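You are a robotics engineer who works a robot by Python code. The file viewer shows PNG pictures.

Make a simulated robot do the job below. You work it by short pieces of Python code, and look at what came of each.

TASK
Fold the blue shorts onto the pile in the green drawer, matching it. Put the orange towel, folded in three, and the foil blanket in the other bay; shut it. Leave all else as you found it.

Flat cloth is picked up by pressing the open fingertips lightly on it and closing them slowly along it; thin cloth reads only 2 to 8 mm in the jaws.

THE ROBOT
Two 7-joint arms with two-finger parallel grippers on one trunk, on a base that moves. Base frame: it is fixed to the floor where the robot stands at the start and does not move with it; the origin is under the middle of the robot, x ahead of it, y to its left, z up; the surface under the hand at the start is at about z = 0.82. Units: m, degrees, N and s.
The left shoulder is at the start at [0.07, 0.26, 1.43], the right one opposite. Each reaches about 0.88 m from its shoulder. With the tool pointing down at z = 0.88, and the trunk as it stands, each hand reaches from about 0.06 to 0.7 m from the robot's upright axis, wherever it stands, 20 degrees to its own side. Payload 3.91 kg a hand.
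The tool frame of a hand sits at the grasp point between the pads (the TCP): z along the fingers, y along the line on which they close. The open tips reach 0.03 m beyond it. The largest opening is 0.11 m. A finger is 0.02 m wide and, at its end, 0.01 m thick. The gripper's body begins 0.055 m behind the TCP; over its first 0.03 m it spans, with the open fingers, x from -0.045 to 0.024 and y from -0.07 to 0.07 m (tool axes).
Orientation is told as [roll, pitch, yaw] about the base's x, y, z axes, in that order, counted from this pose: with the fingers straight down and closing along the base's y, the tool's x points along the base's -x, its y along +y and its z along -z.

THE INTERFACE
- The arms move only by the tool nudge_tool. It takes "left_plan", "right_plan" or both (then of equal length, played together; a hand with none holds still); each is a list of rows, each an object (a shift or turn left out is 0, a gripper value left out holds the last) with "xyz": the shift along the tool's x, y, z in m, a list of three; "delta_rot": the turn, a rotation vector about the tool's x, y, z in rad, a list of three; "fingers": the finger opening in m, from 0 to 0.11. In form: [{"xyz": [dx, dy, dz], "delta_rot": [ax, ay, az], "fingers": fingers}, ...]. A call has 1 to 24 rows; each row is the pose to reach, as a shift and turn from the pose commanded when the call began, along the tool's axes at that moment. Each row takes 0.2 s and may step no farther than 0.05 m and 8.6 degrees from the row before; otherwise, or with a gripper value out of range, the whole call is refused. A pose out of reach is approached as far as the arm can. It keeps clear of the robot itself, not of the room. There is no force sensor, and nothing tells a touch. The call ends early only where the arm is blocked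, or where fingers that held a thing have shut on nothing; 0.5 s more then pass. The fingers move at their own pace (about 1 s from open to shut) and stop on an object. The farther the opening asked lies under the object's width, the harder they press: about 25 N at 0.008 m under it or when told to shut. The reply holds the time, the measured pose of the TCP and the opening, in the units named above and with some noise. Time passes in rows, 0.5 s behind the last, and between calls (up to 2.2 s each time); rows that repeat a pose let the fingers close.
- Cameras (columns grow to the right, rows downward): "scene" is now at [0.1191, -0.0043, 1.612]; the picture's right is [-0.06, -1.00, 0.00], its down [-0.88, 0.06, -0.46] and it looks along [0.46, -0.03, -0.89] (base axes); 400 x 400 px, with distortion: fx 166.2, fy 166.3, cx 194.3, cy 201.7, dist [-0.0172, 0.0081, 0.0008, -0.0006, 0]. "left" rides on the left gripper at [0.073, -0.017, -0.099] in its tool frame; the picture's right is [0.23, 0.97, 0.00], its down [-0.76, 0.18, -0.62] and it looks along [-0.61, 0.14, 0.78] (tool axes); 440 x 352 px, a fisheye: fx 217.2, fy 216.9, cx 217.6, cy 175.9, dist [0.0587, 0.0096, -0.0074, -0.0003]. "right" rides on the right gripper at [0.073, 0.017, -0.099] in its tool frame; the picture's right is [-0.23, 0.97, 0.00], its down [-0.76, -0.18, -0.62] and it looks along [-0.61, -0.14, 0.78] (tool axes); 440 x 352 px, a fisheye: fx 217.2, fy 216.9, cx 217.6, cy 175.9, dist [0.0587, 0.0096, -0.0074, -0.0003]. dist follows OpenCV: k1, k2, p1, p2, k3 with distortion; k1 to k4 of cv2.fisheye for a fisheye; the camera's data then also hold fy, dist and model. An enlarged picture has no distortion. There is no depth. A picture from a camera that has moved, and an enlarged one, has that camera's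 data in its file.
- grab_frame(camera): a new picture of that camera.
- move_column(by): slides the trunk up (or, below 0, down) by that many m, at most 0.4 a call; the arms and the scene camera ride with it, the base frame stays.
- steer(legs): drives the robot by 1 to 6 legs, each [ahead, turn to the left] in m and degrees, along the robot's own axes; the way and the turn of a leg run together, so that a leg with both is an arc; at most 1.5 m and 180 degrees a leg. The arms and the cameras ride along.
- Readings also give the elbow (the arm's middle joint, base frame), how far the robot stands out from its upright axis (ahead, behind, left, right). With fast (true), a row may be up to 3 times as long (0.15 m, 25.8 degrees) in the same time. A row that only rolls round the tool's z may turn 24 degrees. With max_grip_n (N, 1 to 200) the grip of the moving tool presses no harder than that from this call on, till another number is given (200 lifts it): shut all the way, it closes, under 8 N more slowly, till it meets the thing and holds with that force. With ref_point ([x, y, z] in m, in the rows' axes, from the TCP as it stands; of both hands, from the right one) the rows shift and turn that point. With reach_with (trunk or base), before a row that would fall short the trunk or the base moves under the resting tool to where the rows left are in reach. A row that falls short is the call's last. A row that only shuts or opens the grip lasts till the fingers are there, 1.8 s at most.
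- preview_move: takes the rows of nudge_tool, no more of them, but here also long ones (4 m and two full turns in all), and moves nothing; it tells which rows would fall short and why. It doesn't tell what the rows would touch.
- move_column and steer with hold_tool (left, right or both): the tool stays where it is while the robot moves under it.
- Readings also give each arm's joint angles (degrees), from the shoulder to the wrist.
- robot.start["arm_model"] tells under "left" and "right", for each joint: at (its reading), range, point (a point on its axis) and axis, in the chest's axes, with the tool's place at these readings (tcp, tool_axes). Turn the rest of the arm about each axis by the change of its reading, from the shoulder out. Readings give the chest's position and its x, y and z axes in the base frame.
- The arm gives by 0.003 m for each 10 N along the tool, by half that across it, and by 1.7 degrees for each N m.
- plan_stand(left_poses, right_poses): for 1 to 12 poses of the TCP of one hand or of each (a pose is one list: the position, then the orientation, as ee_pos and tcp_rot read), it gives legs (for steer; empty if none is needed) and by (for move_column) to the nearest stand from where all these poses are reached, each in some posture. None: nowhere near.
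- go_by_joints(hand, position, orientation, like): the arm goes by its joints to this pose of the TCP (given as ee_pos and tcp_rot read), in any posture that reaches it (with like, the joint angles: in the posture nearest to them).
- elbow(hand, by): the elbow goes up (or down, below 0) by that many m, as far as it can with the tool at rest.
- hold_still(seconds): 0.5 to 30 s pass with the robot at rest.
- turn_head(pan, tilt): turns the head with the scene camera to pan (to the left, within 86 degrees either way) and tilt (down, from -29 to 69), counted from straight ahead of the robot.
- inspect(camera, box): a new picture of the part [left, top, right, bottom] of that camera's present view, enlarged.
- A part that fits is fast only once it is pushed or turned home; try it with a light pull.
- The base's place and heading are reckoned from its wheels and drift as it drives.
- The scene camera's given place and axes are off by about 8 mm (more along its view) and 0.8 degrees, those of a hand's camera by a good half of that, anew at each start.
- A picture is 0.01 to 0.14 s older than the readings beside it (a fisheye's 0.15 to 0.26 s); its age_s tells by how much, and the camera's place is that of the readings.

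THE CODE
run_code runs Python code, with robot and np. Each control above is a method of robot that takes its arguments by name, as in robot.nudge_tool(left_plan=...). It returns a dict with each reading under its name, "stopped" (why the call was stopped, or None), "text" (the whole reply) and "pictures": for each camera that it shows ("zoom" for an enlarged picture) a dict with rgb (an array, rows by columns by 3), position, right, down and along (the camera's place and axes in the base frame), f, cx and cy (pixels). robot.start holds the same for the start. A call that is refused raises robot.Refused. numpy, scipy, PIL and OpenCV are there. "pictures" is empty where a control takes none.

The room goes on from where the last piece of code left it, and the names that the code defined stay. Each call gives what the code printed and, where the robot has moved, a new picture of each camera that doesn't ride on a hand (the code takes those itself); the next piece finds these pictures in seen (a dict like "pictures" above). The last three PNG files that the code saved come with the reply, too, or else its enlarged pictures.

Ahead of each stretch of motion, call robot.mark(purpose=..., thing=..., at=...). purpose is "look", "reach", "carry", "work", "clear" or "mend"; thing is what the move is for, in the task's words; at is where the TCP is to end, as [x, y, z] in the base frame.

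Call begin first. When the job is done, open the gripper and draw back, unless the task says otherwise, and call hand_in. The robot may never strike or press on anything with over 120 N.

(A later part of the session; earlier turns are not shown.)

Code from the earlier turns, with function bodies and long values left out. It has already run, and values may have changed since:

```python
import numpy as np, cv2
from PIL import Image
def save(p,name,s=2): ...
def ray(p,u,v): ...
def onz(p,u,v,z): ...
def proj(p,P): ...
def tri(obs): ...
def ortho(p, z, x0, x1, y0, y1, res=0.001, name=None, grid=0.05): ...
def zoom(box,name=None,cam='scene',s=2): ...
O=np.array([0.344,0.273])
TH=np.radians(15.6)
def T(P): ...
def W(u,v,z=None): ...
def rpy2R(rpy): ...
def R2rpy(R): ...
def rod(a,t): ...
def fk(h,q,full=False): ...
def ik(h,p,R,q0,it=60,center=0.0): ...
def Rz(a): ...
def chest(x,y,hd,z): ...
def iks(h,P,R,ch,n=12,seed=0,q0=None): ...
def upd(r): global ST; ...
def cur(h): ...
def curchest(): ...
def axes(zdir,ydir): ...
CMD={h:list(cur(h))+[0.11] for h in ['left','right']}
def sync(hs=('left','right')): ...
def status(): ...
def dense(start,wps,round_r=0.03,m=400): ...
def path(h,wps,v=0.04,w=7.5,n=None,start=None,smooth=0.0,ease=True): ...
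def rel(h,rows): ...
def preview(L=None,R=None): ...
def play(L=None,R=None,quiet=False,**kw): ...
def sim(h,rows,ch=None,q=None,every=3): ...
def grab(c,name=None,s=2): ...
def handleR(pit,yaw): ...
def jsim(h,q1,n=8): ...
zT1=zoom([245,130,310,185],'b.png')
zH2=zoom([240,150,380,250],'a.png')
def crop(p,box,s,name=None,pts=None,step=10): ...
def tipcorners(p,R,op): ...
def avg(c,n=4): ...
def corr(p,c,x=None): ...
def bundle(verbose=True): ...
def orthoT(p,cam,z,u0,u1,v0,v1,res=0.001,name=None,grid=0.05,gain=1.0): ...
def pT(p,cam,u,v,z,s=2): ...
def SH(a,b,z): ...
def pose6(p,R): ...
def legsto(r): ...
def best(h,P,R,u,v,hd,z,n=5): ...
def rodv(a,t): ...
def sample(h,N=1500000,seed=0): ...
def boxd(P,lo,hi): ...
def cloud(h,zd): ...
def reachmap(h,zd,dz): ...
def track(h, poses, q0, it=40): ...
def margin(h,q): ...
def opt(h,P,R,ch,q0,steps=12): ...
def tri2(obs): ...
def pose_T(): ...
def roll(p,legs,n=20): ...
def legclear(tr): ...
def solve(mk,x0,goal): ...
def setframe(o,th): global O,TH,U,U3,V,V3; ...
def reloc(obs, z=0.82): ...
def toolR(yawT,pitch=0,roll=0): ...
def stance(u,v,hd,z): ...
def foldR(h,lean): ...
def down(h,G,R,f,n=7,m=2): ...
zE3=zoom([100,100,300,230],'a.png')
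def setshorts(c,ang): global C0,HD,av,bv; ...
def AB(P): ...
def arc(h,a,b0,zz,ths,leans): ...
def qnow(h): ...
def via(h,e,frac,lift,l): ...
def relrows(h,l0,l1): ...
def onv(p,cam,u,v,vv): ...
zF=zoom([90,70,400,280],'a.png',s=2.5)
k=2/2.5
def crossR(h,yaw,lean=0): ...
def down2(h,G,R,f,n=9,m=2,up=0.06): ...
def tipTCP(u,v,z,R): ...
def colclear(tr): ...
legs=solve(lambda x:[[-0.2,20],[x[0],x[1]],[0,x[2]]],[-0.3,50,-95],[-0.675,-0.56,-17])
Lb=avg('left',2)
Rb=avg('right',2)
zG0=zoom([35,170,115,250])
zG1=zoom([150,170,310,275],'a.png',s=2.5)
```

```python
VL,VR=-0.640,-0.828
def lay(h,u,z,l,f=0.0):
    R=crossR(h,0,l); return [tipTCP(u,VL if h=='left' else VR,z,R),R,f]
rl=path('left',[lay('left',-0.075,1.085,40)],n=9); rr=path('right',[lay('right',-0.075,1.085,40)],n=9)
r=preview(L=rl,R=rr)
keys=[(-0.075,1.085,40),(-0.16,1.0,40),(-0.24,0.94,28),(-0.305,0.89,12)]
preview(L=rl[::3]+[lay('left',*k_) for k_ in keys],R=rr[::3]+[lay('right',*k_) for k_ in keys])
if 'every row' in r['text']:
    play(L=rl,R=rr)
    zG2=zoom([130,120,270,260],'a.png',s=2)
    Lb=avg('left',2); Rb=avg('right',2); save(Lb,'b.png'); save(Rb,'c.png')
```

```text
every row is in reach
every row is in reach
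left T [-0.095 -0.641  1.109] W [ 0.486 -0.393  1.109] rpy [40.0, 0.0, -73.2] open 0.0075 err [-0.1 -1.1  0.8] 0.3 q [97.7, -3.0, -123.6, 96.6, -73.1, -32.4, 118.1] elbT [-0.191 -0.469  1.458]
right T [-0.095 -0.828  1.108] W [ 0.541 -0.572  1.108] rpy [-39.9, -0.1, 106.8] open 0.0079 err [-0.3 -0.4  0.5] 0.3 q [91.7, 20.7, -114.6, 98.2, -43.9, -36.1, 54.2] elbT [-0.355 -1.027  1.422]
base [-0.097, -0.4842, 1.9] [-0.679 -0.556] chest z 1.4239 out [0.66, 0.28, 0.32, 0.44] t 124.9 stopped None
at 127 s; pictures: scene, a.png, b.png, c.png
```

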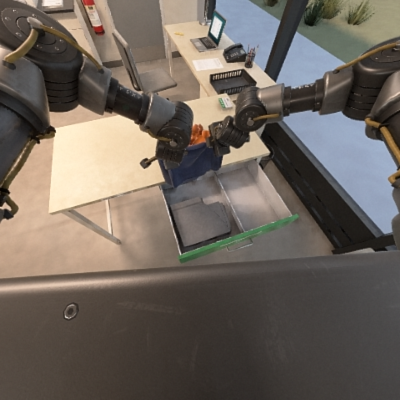

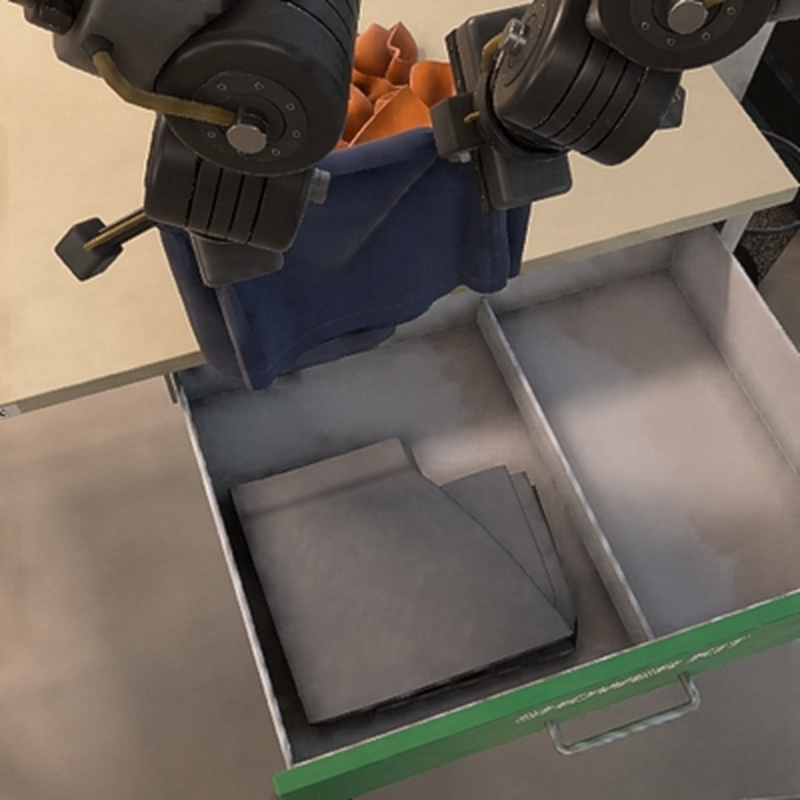

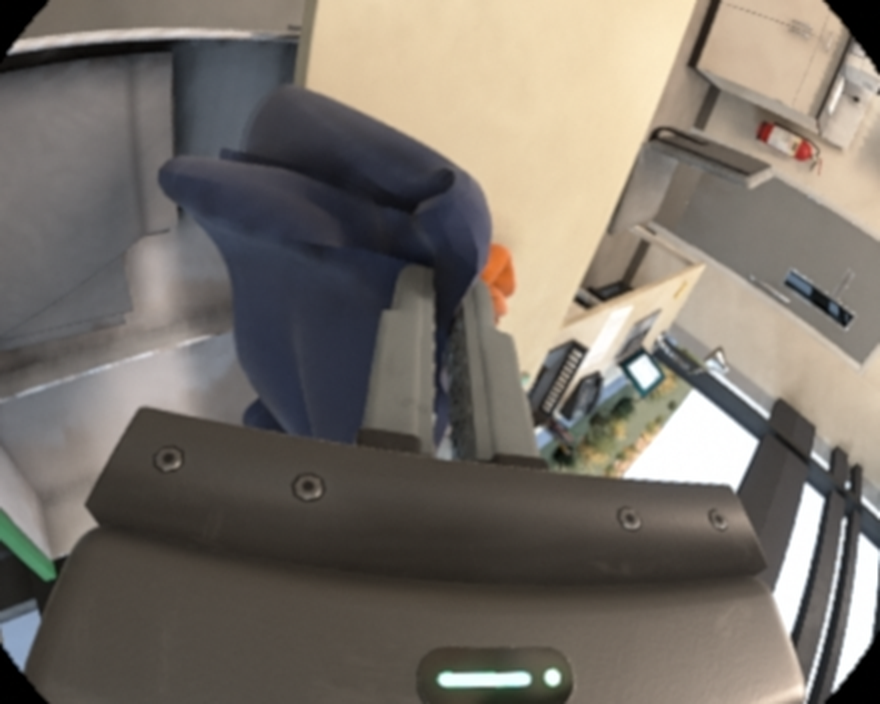

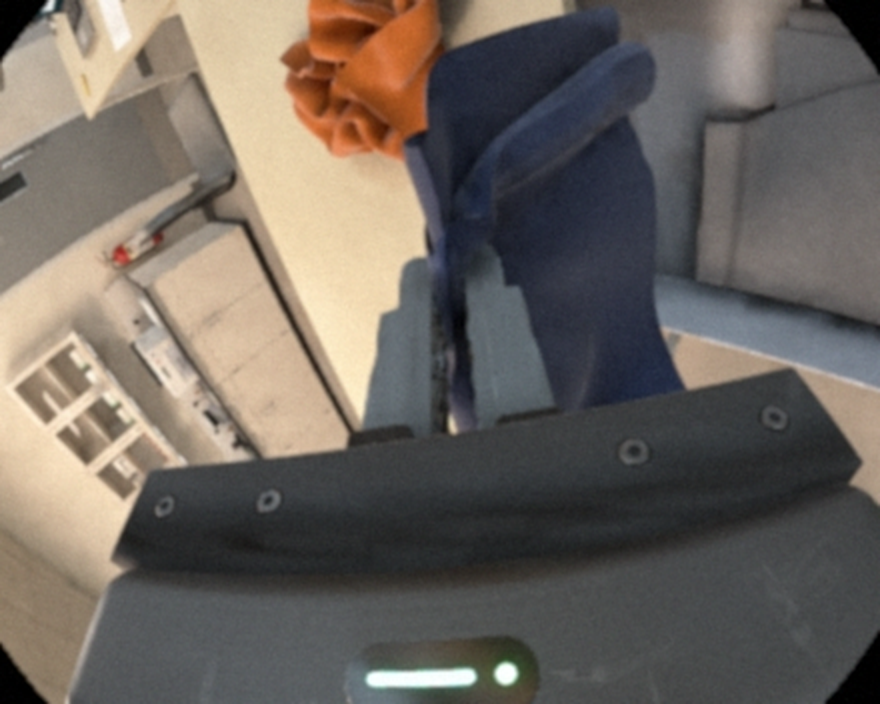

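```python
print('flare',tri2([('scene',zG2,257,388),('left',Lb,162,176)]))
print('hem outer top leg',tri2([('scene',zG2,490,292),('right',Rb,650,62)]))
print('hem outer lower leg',tri2([('scene',zG2,517,276),('right',Rb,612,10)]))
print('waist centre',tri2([('scene',zG2,212,366),('left',Lb,280,90)]))
for z in (0.85,0.87): print(pT(Lb,'left',300,87,z),pT(Lb,'left',246,140,z),pT(zG2,'scene',385,338,z))
```

```text
flare (array([-0.138, -0.643,  0.935]), array([0.0011, 0.0011]))
hem outer top leg (array([-0.09 , -0.872,  0.905]), array([0.0006, 0.0006]))
hem outer lower leg (array([-0.07 , -0.905,  0.894]), array([0.0029, 0.0029]))
waist centre (array([-0.03 , -0.616,  0.825]), array([0.0006, 0.0006]))
[-0.024 -0.611  0.85 ] [-0.064 -0.65   0.85 ] [-0.07  -0.779  0.85 ]
[-0.033 -0.608  0.87 ] [-0.07  -0.645  0.87 ] [-0.083 -0.774  0.87 ]
at 127 s; pictures: none, as the robot has not moved
```

```python
r=upd(robot.move_column(by=-0.16)); 
for h in CMD: CMD[h][0]=CMD[h][0]+[0,0,-0.16]
status()
keys=[(-0.088,0.895,40),(-0.11,0.86,40),(-0.135,0.835,39),(-0.185,0.808,35),(-0.245,0.778,26),(-0.29,0.755,17)]
rl=path('left',[lay('left',*k_) for k_ in keys],n=15,smooth=0.3); rr=path('right',[lay('right',*k_) for k_ in keys],n=15,smooth=0.3)
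r=preview(L=rl,R=rr)
if 'every row' in r['text']:
    play(L=rl,R=rr)
    zG3=zoom([130,120,290,270],'a.png',s=2)
    Lb=avg('left',2); Rb=avg('right',2); save(Lb,'b.png'); save(Rb,'c.png')
```

```text
left T [-0.096 -0.641  0.949] W [ 0.485 -0.393  0.949] rpy [39.9, 0.0, -73.2] open 0.0075 err [-1.  -0.9  1. ] 0.3 q [97.9, -3.2, -124.0, 96.7, -72.7, -32.1, 118.3] elbT [-0.192 -0.47   1.299]
right T [-0.095 -0.828  0.949] W [ 0.541 -0.572  0.949] rpy [-39.9, -0.1, 106.8] open 0.0079 err [-0.5 -0.   0.9] 0.3 q [91.5, 20.8, -114.5, 98.0, -43.9, -36.0, 54.1] elbT [-0.355 -1.027  1.262]
base [-0.097, -0.4842, 1.9] [-0.679 -0.556] chest z 1.2647 out [0.66, 0.28, 0.32, 0.44] t 130.3 stopped None
every row is in reach
left T [-0.299 -0.641  0.784] W [ 0.291 -0.453  0.784] rpy [17.3, -0.3, -73.1] open 0.0075 err [-0.1 -0.7  0.6] 0.5 q [76.3, -10.1, -125.7, 100.0, -70.4, -32.9, 129.3] elbT [-0.224 -0.507  1.16 ]
right T [-0.298 -0.829  0.784] W [ 0.347 -0.632  0.784] rpy [-17.4, 0.1, 106.9] open 0.0077 err [ 0.8 -0.4 -0.1] 0.5 q [76.4, 23.3, -123.6, 110.2, -48.2, -40.5, 63.7] elbT [-0.379 -1.039  1.164]
base [-0.097, -0.4842, 1.9] [-0.679 -0.556] chest z 1.265 out [0.49, 0.28, 0.33, 0.46] t 134.9 stopped None
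at 135 s; pictures: scene, a.png, b.png, c.png
```

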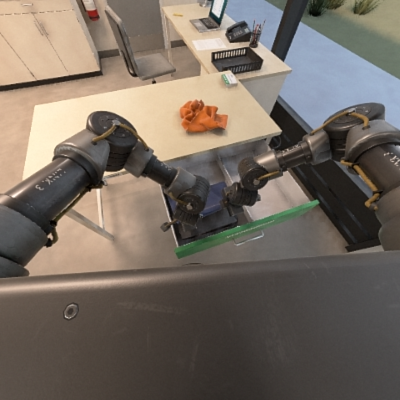

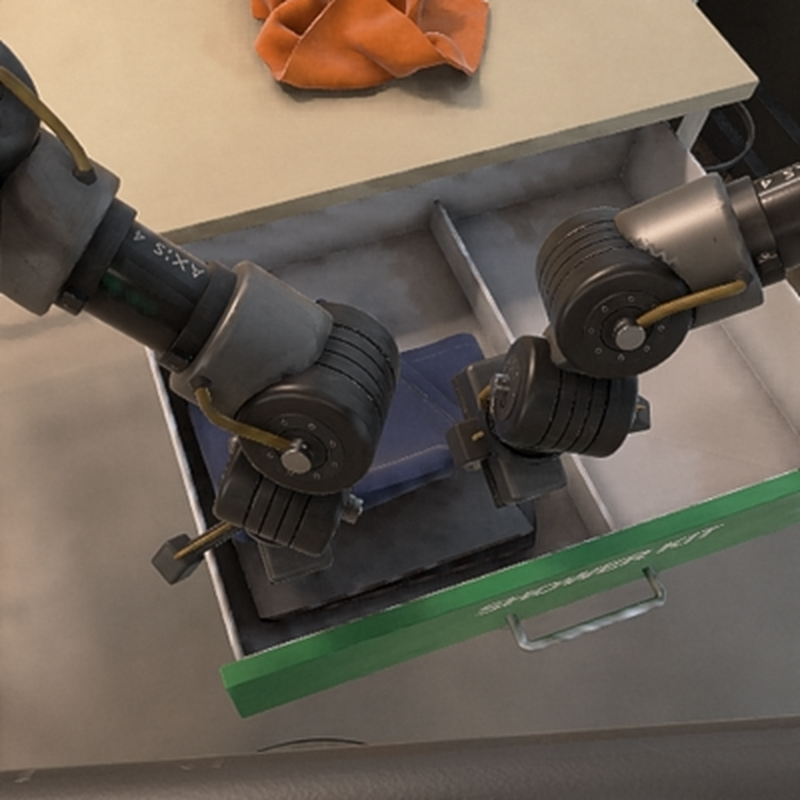

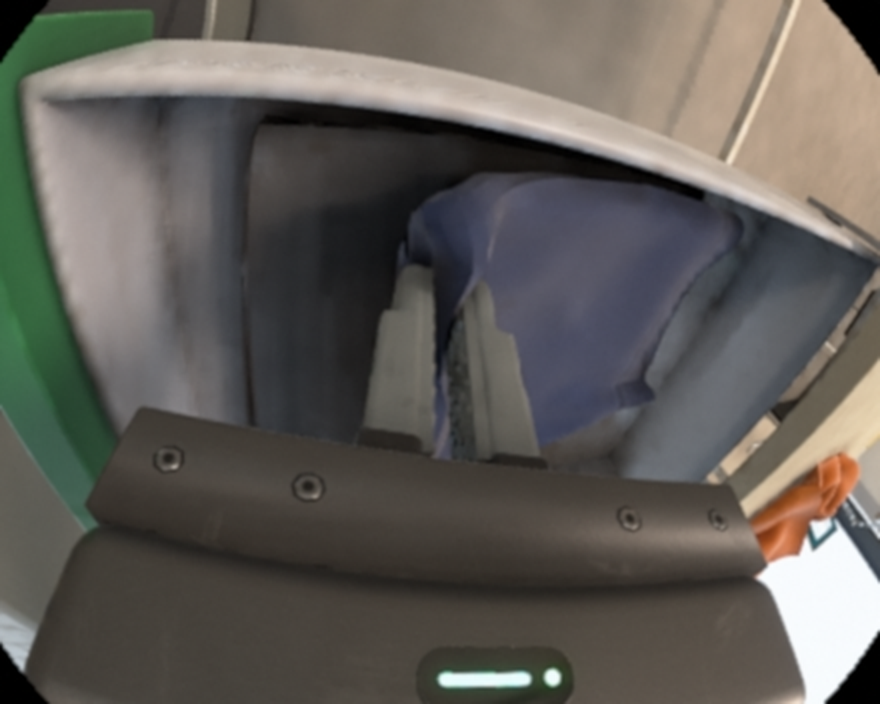

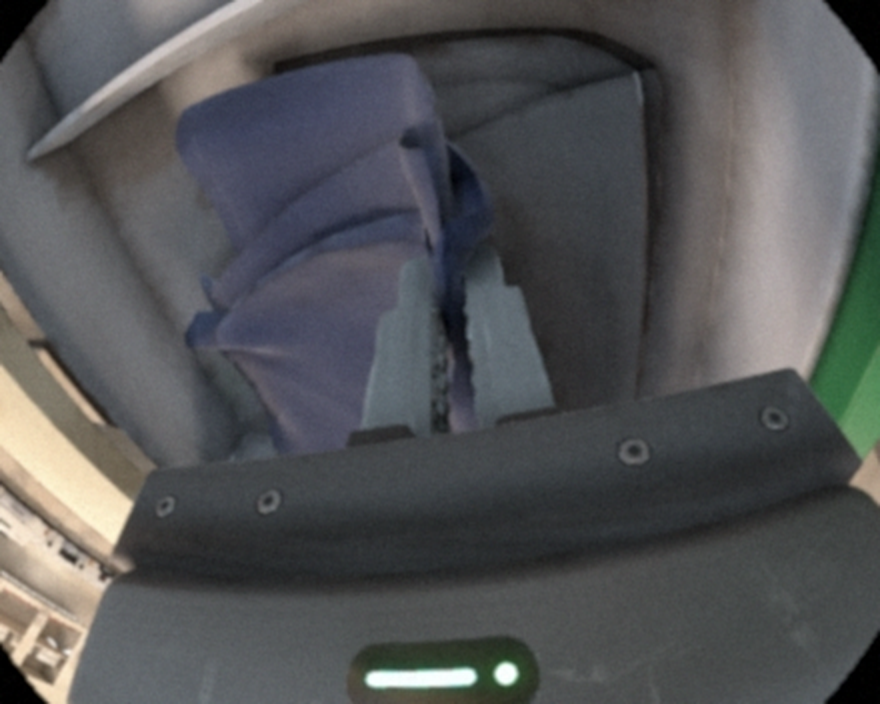

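```python
print('hem corner',tri2([('scene',zG3,472,333),('right',Rb,181,115)]))
for z in (0.70,0.715): print(z,'waist centre',pT(Lb,'left',738,225,z),'edge',pT(Lb,'left',690,290,z),pT(Lb,'left',640,372,z),'left edge',pT(Lb,'left',650,184,z),pT(Lb,'left',560,174,z+0.01),'R waist',pT(Rb,'right',203,283,z),pT(Rb,'right',275,440,z))
print('pile FL',pT(Lb,'left',260,124,0.688),'pile edge',pT(Lb,'left',245,400,0.688),'FR',pT(Rb,'right',637,72,0.688))
zl=zoom([190,60,400,240],'b.png',cam='left'); zr=zoom([70,10,280,230],'c.png',cam='right')
```

```text
hem corner (array([-0.134, -0.91 ,  0.693]), array([0.0015, 0.0015]))
0.7 waist centre [-0.064 -0.607  0.7  ] edge [-0.077 -0.662  0.7  ] [-0.076 -0.741  0.7  ] left edge [-0.162 -0.599  0.7  ] [-0.228 -0.604  0.71 ] R waist [-0.093 -0.807  0.7  ] [-0.06 -0.64  0.7 ]
0.715 waist centre [-0.089 -0.603  0.715] edge [-0.101 -0.653  0.715] [-0.1   -0.725  0.715] left edge [-0.178 -0.596  0.715] [-0.239 -0.6    0.725] R waist [-0.114 -0.815  0.715] [-0.084 -0.662  0.715]
pile FL [-0.353 -0.606  0.688] pile edge [-0.362 -0.76   0.688] FR [-0.354 -0.877  0.688]
at 135 s; pictures: b.png, c.png
```

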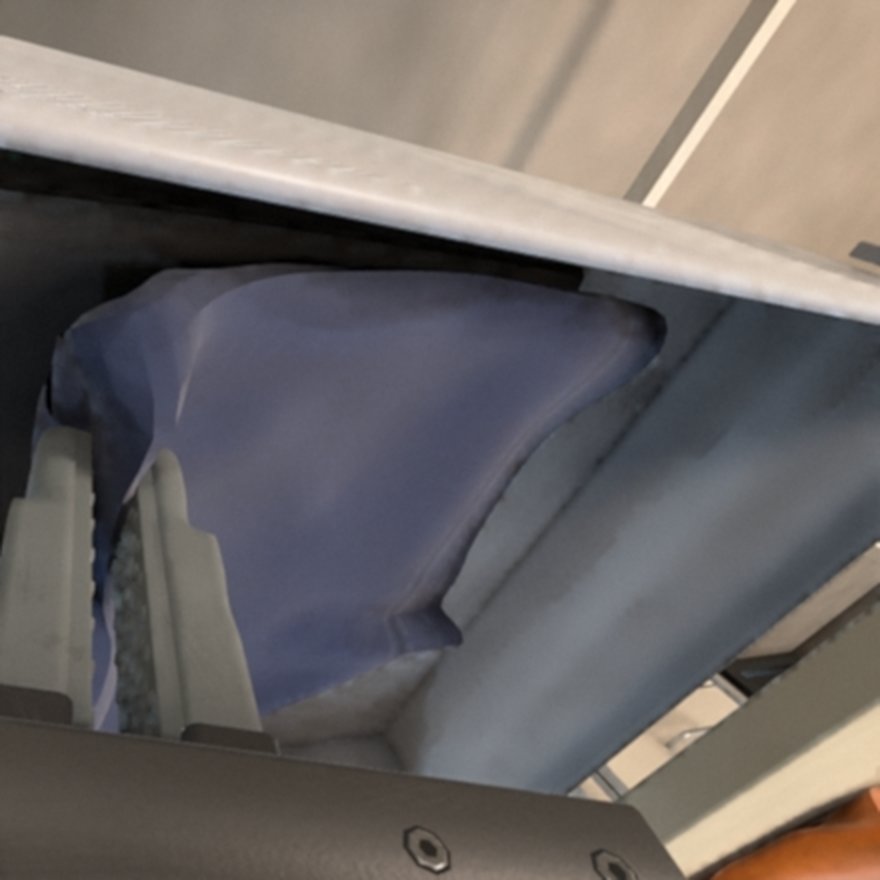

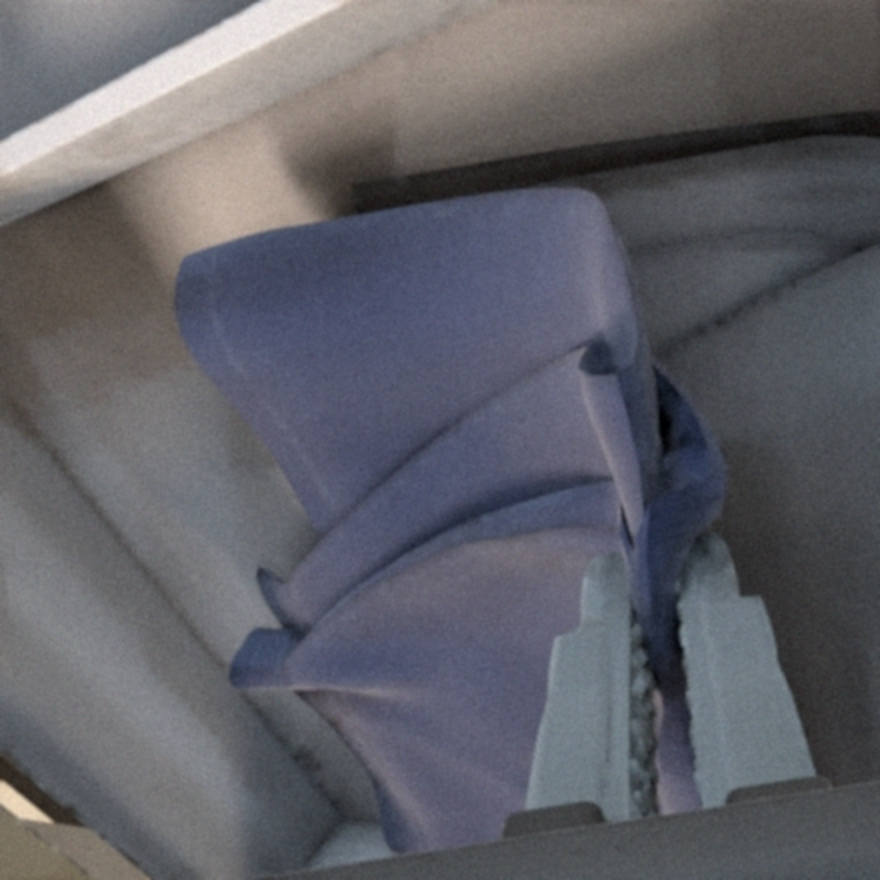

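```python
keys=[(-0.303,0.746,14,0),(-0.315,0.737,12,0),(-0.316,0.736,12,0)]
rl=[lay('left',*k_) for k_ in keys]; rr=[lay('right',*k_) for k_ in keys]
keys2=[(-0.318,0.737,11,0.02),(-0.324,0.738,9,0.035),(-0.333,0.741,7,0.048),(-0.342,0.748,5,0.055),(-0.346,0.77,4,0.06),(-0.343,0.81,4,0.06),(-0.33,0.855,5,0.06),(-0.305,0.895,7,0.06),(-0.28,0.925,9,0.06),(-0.265,0.94,10,0.06)]
rl2=[lay('left',*k_) for k_ in keys2]; rr2=[lay('right',*k_) for k_ in keys2]
r=preview(L=rl+rl2,R=rr+rr2)
if 'every row' in r['text']:
    play(L=rl,R=rr,quiet=True)
    robot.mark(purpose='clear',thing='blue shorts',at=[float(a) for a in rr2[-1][0]])
    play(L=rl2,R=rr2)
    zG3=zoom([150,160,280,270],'a.png',s=2.5)
    Lb=avg('left',2); Rb=avg('right',2); save(Lb,'b.png'); save(Rb,'c.png')
```

```text
every row is in reach
left T [-0.271 -0.64   0.97 ] W [ 0.318 -0.444  0.97 ] rpy [10.0, -0.1, -73.2] open 0.0601 err [-0.7 -0.3  0.6] 0.3 q [103.6, -3.1, -113.7, 116.5, -68.9, -5.7, 132.4] elbT [-0.198 -0.47   1.341]
right T [-0.269 -0.829  0.97 ] W [ 0.374 -0.624  0.97 ] rpy [-9.9, 0.0, 107.0] open 0.0598 err [ 1.1 -0.6  0.7] 0.1 q [101.1, 23.0, -113.8, 120.7, -66.5, -10.6, 80.1] elbT [-0.368 -1.038  1.322]
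base [-0.097, -0.4842, 1.9] [-0.679 -0.556] chest z 1.265 out [0.52, 0.28, 0.32, 0.45] t 138.7 stopped None
at 139 s; pictures: scene, a.png, b.png, c.png
```

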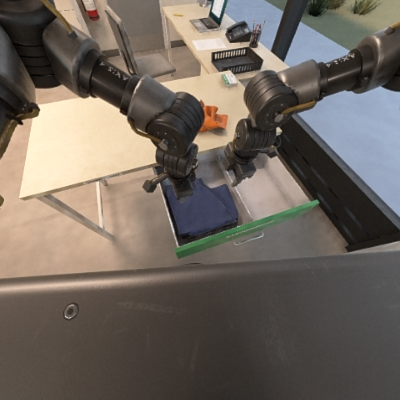

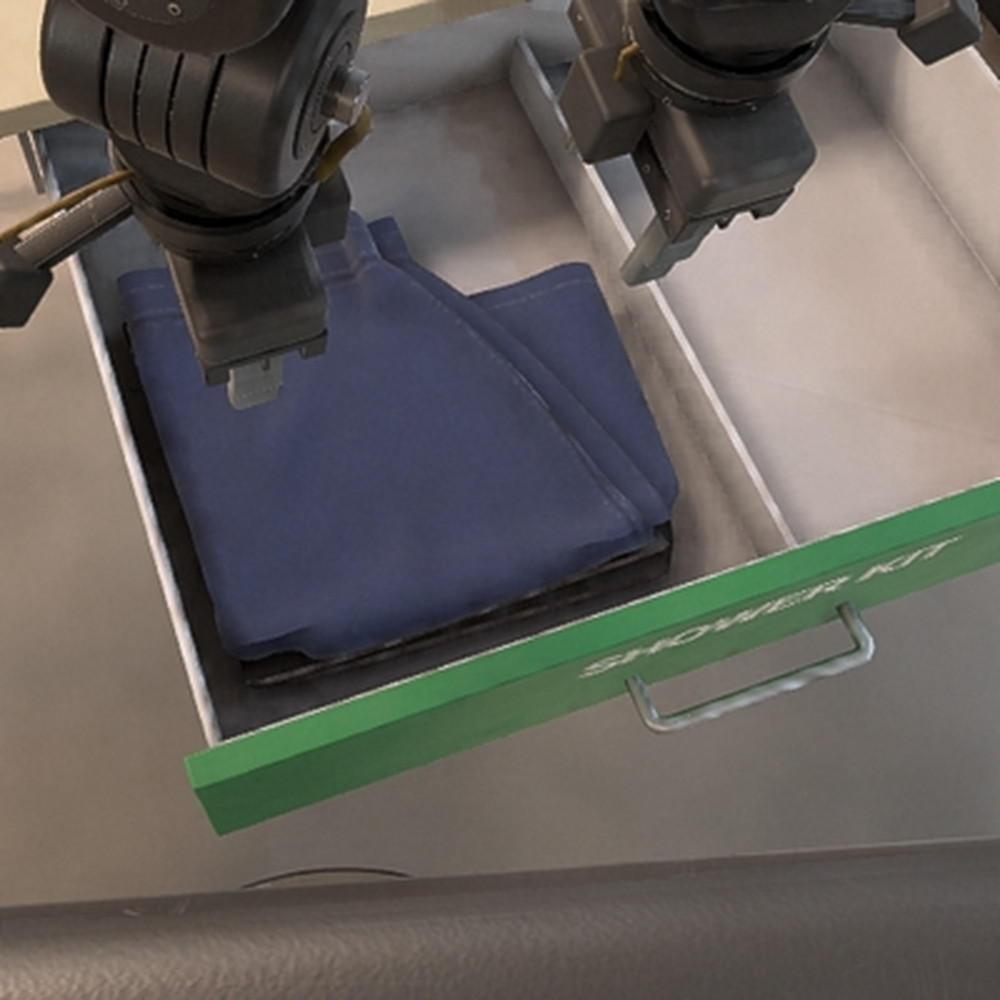

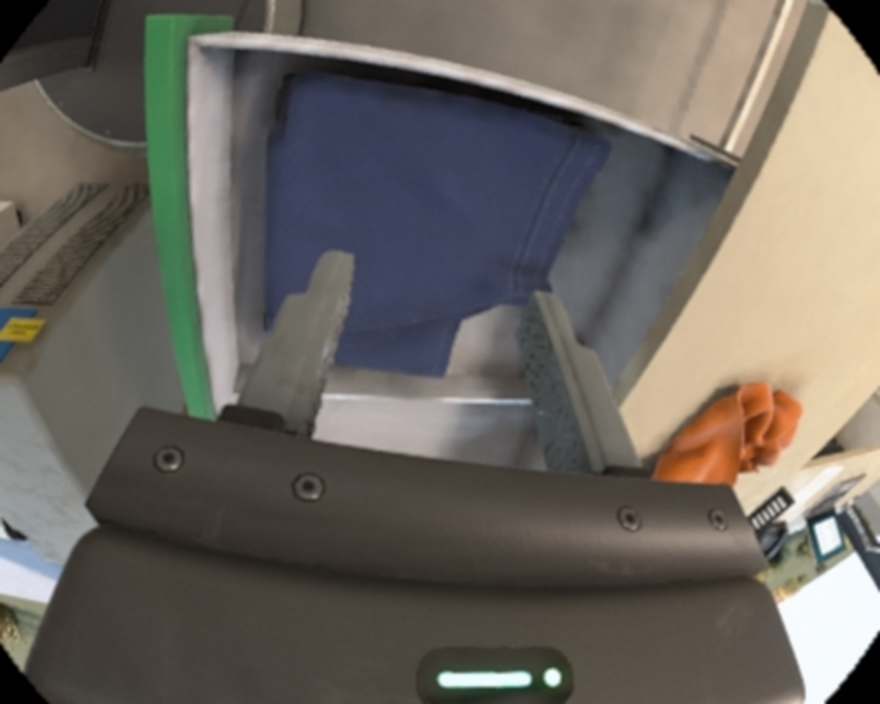

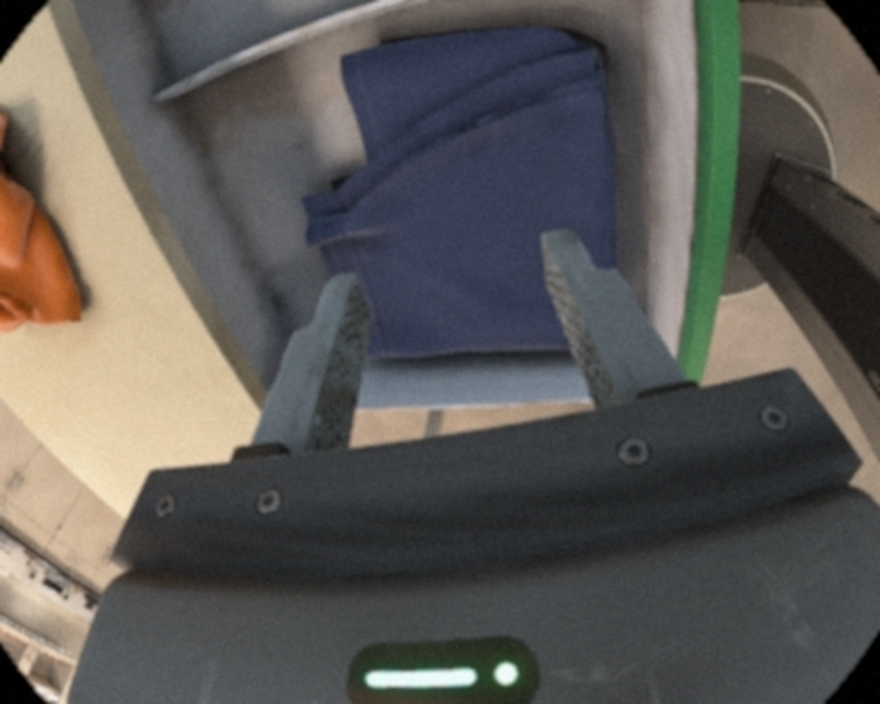

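```python
print('BL',tri2([('scene',zG3,120*k,276*k),('left',Lb,610,144)]))
print('FL',tri2([('scene',zG3,228*k,650*k),('left',Lb,292,76)]))
print('hem',tri2([('scene',zG3,586*k,264*k),('left',Lb,444,376),('right',Rb,342,56)]))
print('waistR',tri2([('scene',zG3,392*k,216*k),('right',Rb,303,199)]))
print('rib',tri2([('scene',zG3,355*k,212*k),('right',Rb,307,240)]))
print('FR',tri2([('scene',zG3,655*k,530*k),('right',Rb,597,52)]))
orthoT(zG3,'scene',0.71,-0.44,0.02,-1.0,-0.52,res=0.0006,name='a.png')
save(zT1,'b.png',2.5)
crop(zF,(270,170,390,270),9,'c.png')
```

```text
BL (array([-0.055, -0.605,  0.684]), array([0.002, 0.002]))
FL (array([-0.344, -0.6  ,  0.725]), array([0.0004, 0.0004]))
hem (array([-0.15 , -0.913,  0.685]), array([0.0021, 0.0013, 0.0021]))
waistR (array([-0.074, -0.799,  0.694]), array([0.0007, 0.0007]))
rib (array([-0.081, -0.768,  0.725]), array([0.0006, 0.0006]))
FR (array([-0.35 , -0.873,  0.696]), array([0.0029, 0.0029]))
at 139 s; pictures: a.png, b.png, c.png
```

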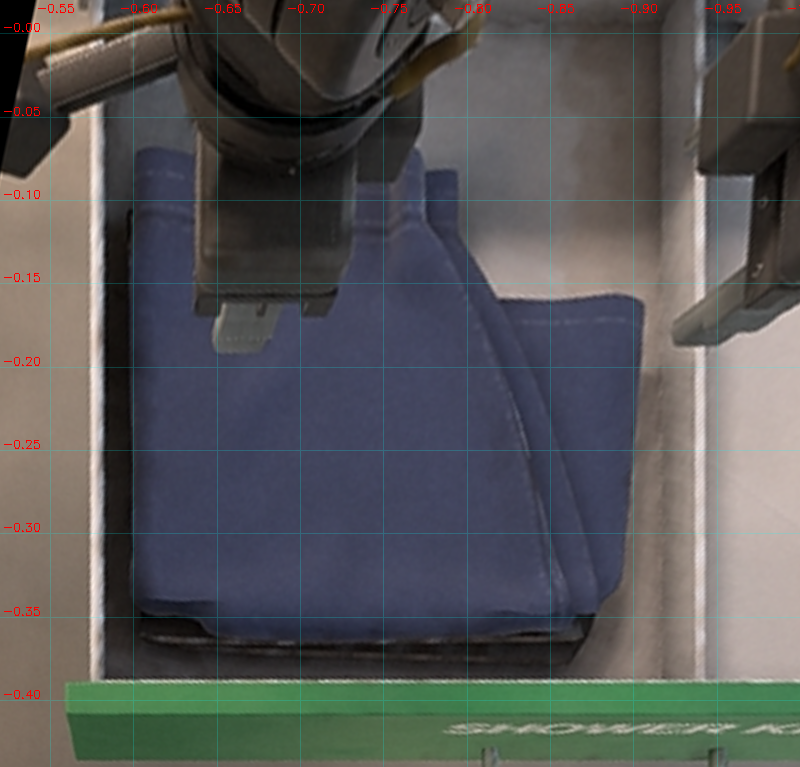

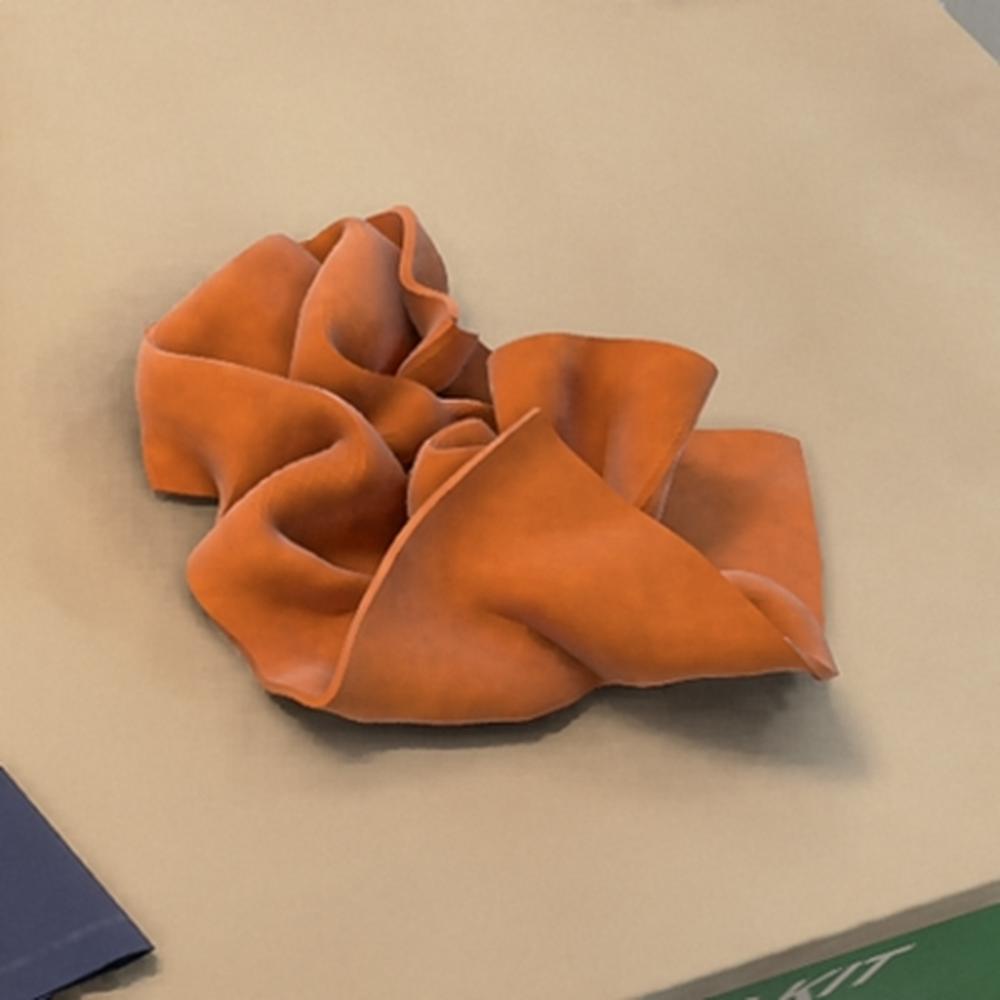

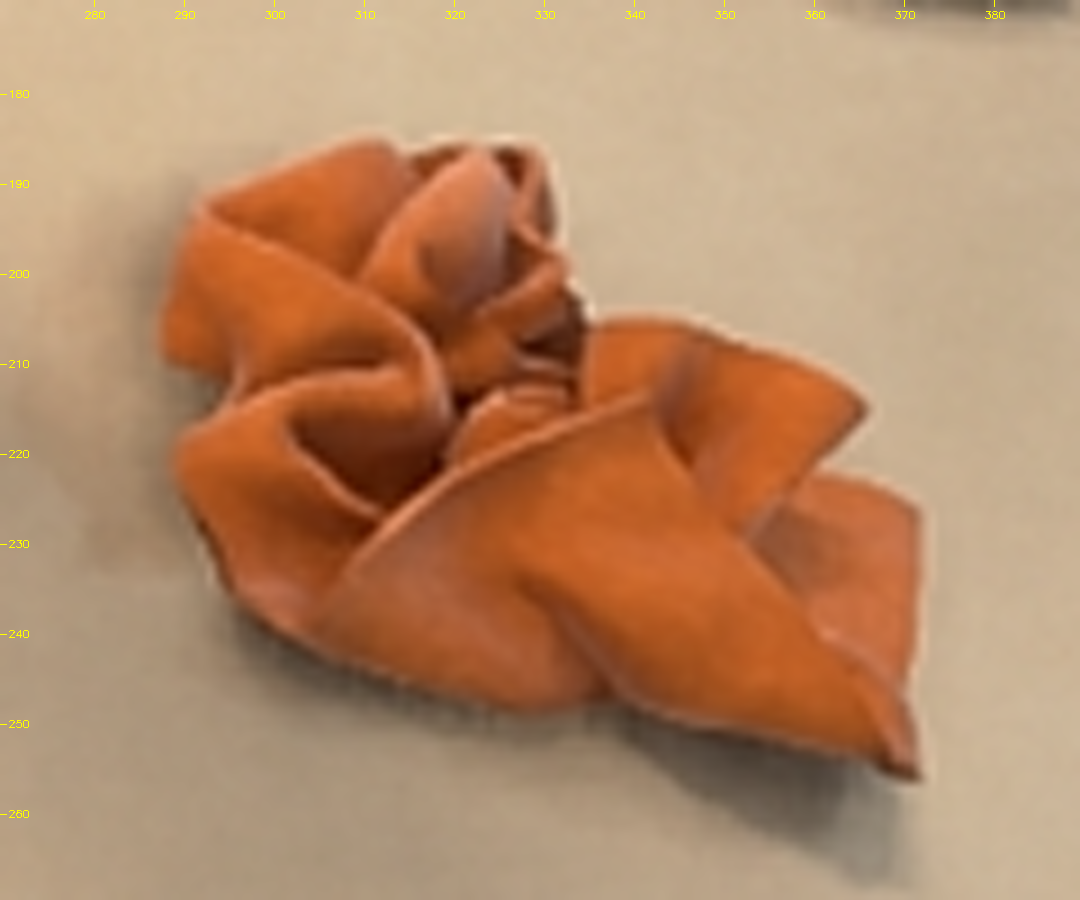

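```python
FR_=[(np.array([0.344,0.273]),15.6)]
for d,t in [((0.0331,-0.0053),1.99),((-0.001,-0.0024),-0.03),((0.0208,-0.0212),-0.89),((-0.0087,0.003),0.43)]: FR_.append((FR_[-1][0]+d,FR_[-1][1]+t))
print(FR_[-1],O,np.degrees(TH))
def reframe(p,i):
    o,t=FR_[i]; R=Rz(np.degrees(TH)-t); q=dict(p)
    q['position']=R@(np.array(p['position'])-np.r_[o,0])+np.r_[O,0]
    for k_ in('right','down','along'): q[k_]=R@np.array(p[k_])
    return q
a0=reframe(zT1,0); aF=reframe(zF,3)
ims=[crop(zE3,(135,-0,245,65),8),crop(zG2,(160,0,230,85),6),crop(zH2,(90,0,270,40),5)]
Image.fromarray(ims[0]).save('a.png')
zr=zoom([0,40,70,180],'b.png',cam='right'); zl=zoom([310,170,420,260],'c.png',cam='left')
print('A',tri2([('scene',a0,430,326),('scene',aF,341.5*2,213*2)]))
print('B',tri2([('scene',a0,640,348),('scene',aF,372*2,226*2)]))
print('tip',tri2([('scene',a0,668,540),('scene',aF,372*2,256*2)]))
print('left low',tri2([('scene',a0,122,393),('scene',aF,287.5*2,209*2)]))
print('front fold',tri2([('scene',a0,262,562),('scene',aF,304*2,240*2)]))
print('ear',tri2([('scene',a0,574,296),('scene',aF,366*2,215*2)]))
```

```text
(array([0.3882, 0.2471]), 17.099999999999998) [0.38828706 0.24713418] 17.095147460958014
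A (array([ 0.223, -0.922,  0.867]), array([0.002, 0.002]))
B (array([ 0.217, -1.081,  0.802]), array([0.0008, 0.0008]))
tip (array([ 0.088, -0.981,  0.839]), array([0.0015, 0.0015]))
left low (array([ 0.289, -0.818,  0.79 ]), array([0.0019, 0.0019]))
front fold (array([ 0.135, -0.787,  0.846]), array([0.0008, 0.0008]))
ear (array([ 0.225, -1.013,  0.855]), array([0.002, 0.002]))
at 139 s; pictures: a.png, b.png, c.png
```

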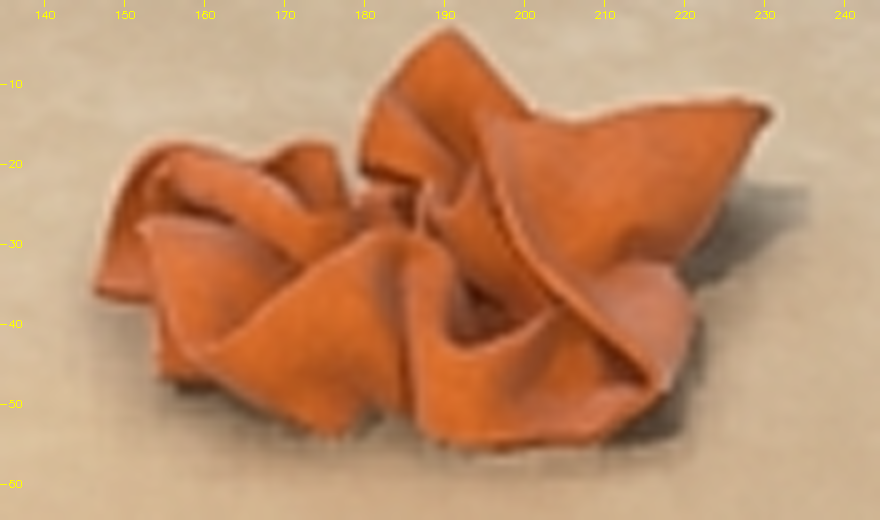

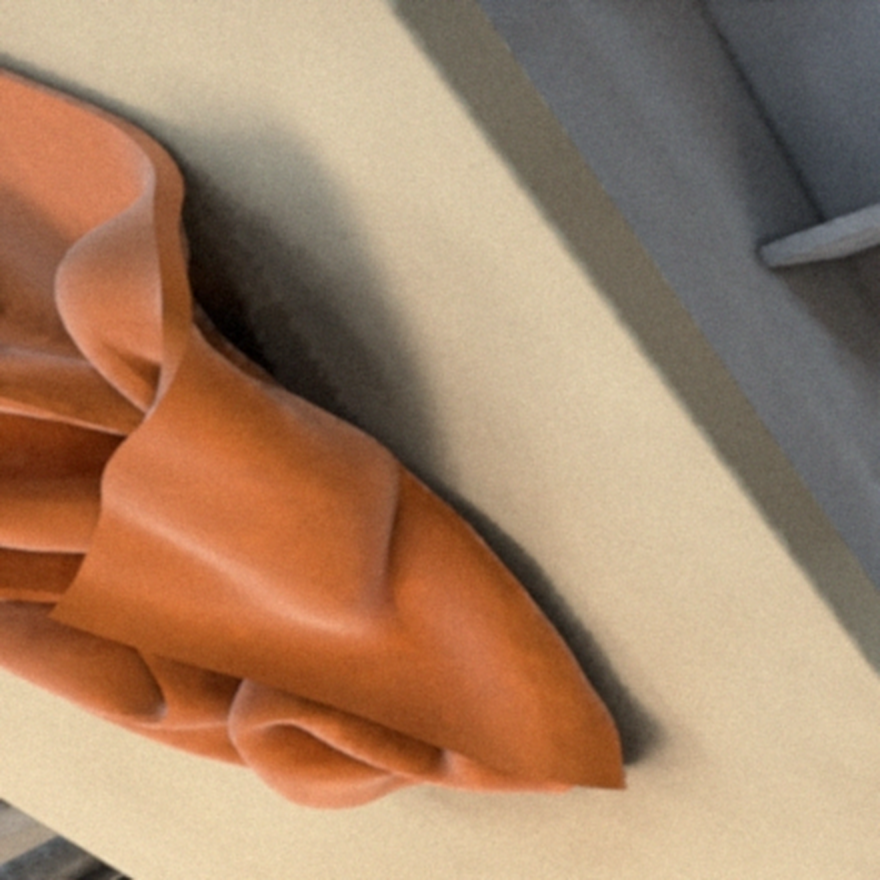

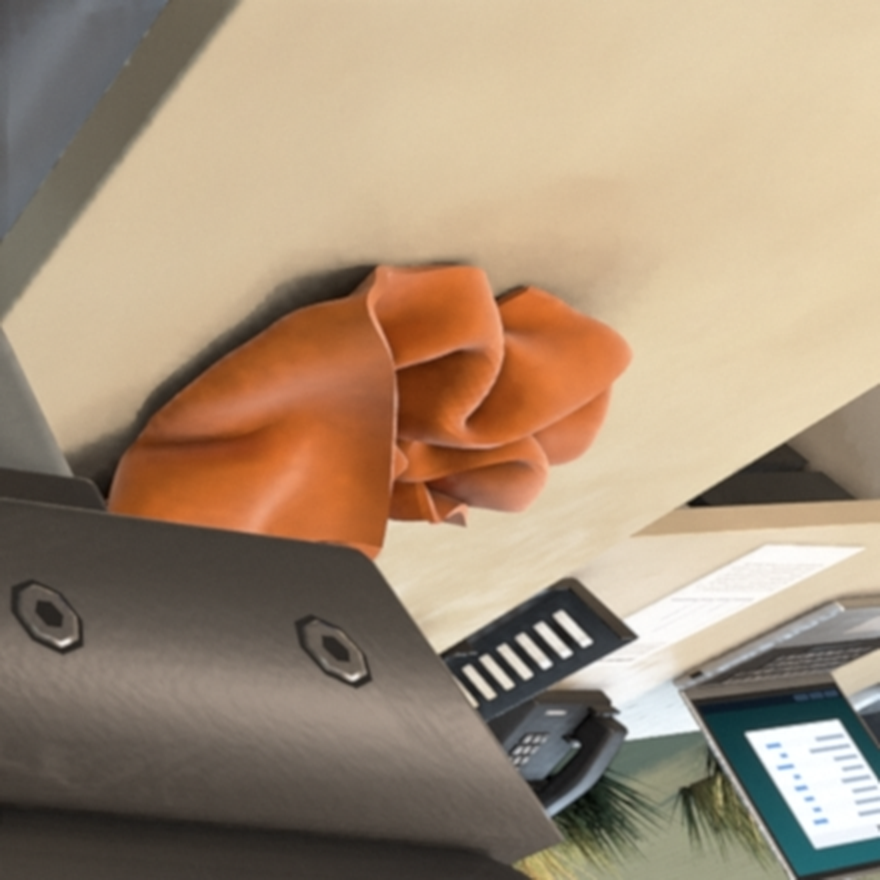

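```python
print(zr['along'],Rb['along'],zr['f'],zr['cx'],zr['cy'],zr['position'],Rb['position'])
aE=reframe(zE3,1)
print('A',tri2([('scene',a0,430,326),('scene',aF,341.5*2,213*2),('scene',aE,195*2,13.5*2)]))
print('tip',tri2([('scene',a0,668,540),('scene',aF,372*2,256*2),('scene',aE,230.5*2,13*2)]))
print('ear',tri2([('scene',a0,574,296),('scene',aF,366*2,215*2),('scene',aE,190.5*2,3*2)]))
print('front fold',tri2([('scene',a0,262,562),('scene',aF,304*2,240*2),('scene',aE,216*2,48*2)]))
print('B on table',pT(a0,'scene',640,348,0.825),pT(aF,'scene',372*2,226*2,0.825),'B far edge',pT(a0,'scene',552,344,0.825),'B near edge',pT(a0,'scene',658,480,0.825))
print('left low',pT(a0,'scene',122,393,0.822),pT(aE,'scene',176*2,54*2,0.822),'far-left',pT(aE,'scene',146.5*2,36*2,0.822),pT(aE,'scene',154.5*2,47*2,0.822))
orthoT(a0,'scene',0.84,0.02,0.44,-1.14,-0.70,res=0.0005,name='a.png')
```

```text
[ 0.0836  0.6606 -0.746 ] [ 0.0836  0.6606 -0.746 ] 409.3 722.3 428.9 [ 0.364  -0.7051  1.064 ] [ 0.364  -0.7051  1.064 ]
A (array([ 0.207, -0.897,  0.89 ]), array([0.0023, 0.0027, 0.0006]))
tip (array([ 0.08 , -0.961,  0.858]), array([0.0031, 0.0018, 0.003 ]))
ear (array([ 0.215, -0.994,  0.874]), array([0.0039, 0.0022, 0.0042]))
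front fold (array([ 0.14 , -0.795,  0.837]), array([0.0019, 0.0005, 0.0022]))
B on table [ 0.202 -1.055  0.825] [ 0.204 -1.052  0.825] B far edge [ 0.219 -1.014  0.825] B near edge [ 0.126 -1.012  0.825]
left low [ 0.264 -0.793  0.822] [ 0.271 -0.796  0.822] far-left [ 0.37  -0.906  0.822] [ 0.342 -0.839  0.822]
at 139 s; pictures: a.png
```

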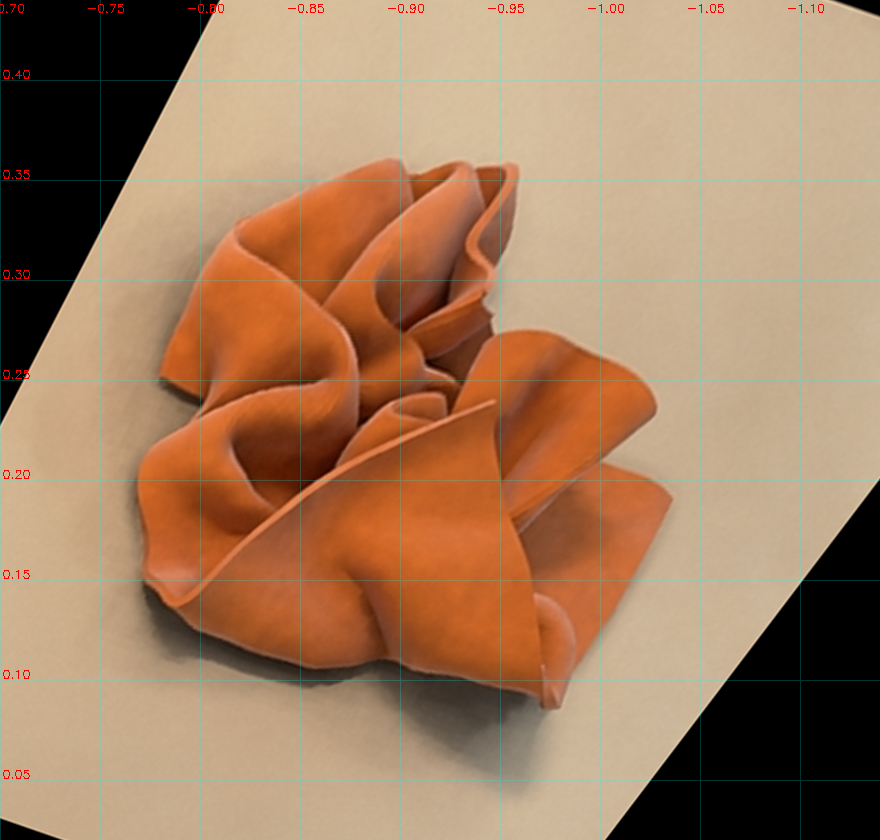

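```python
legs=solve(lambda x:[[0,x[0]],[x[1],x[2]]],[85,0.65,-120],[-0.17,-0.455,-50]); print(colclear(roll(pose_T(),legs)))
robot.mark(purpose='reach',thing='orange towel',at=[float(a) for a in W(0.2,-0.89,0.89)])
r=upd(robot.steer(legs=legs)); sync(); status(); print(pose_T())
zI=zoom([90,70,330,280],'a.png',s=2.5)
Lb=avg('left',2); Rb=avg('right',2); save(Lb,'b.png'); save(Rb,'c.png')
```

```text
[[0.0, 87.729], [0.632, -122.534]] end [ -0.17   -0.455 -50.   ] leg clearance 0.141 ext [ -0.68  -0.56 -50.  ] [-0.17 -0.35 72.53]
(np.float64(0.065), np.float64(0.099))
left T [ 0.126 -0.765  0.97 ] W [ 0.734 -0.447  0.97 ] rpy [10.0, -0.1, -107.8] open 0.0601 err [0. 0. 0.] 0.0 q [103.5, -3.2, -113.6, 116.5, -69.1, -5.8, 132.5] elbT [ 0.283 -0.666  1.341]
right T [ 0.02  -0.921  0.969] W [ 0.678 -0.627  0.969] rpy [-9.8, -0.1, 72.4] open 0.0598 err [0. 0. 0.] 0.0 q [100.9, 23.1, -113.7, 120.9, -66.6, -10.8, 80.1] elbT [-0.179 -1.037  1.321]
base [0.3707, -0.2466, -32.9] [-0.162 -0.467] chest z 1.265 out [0.52, 0.28, 0.32, 0.46] t 148.3 stopped None
[ -0.16194782  -0.46675009 -49.99514746]
at 148 s; pictures: scene, a.png, b.png, c.png
```

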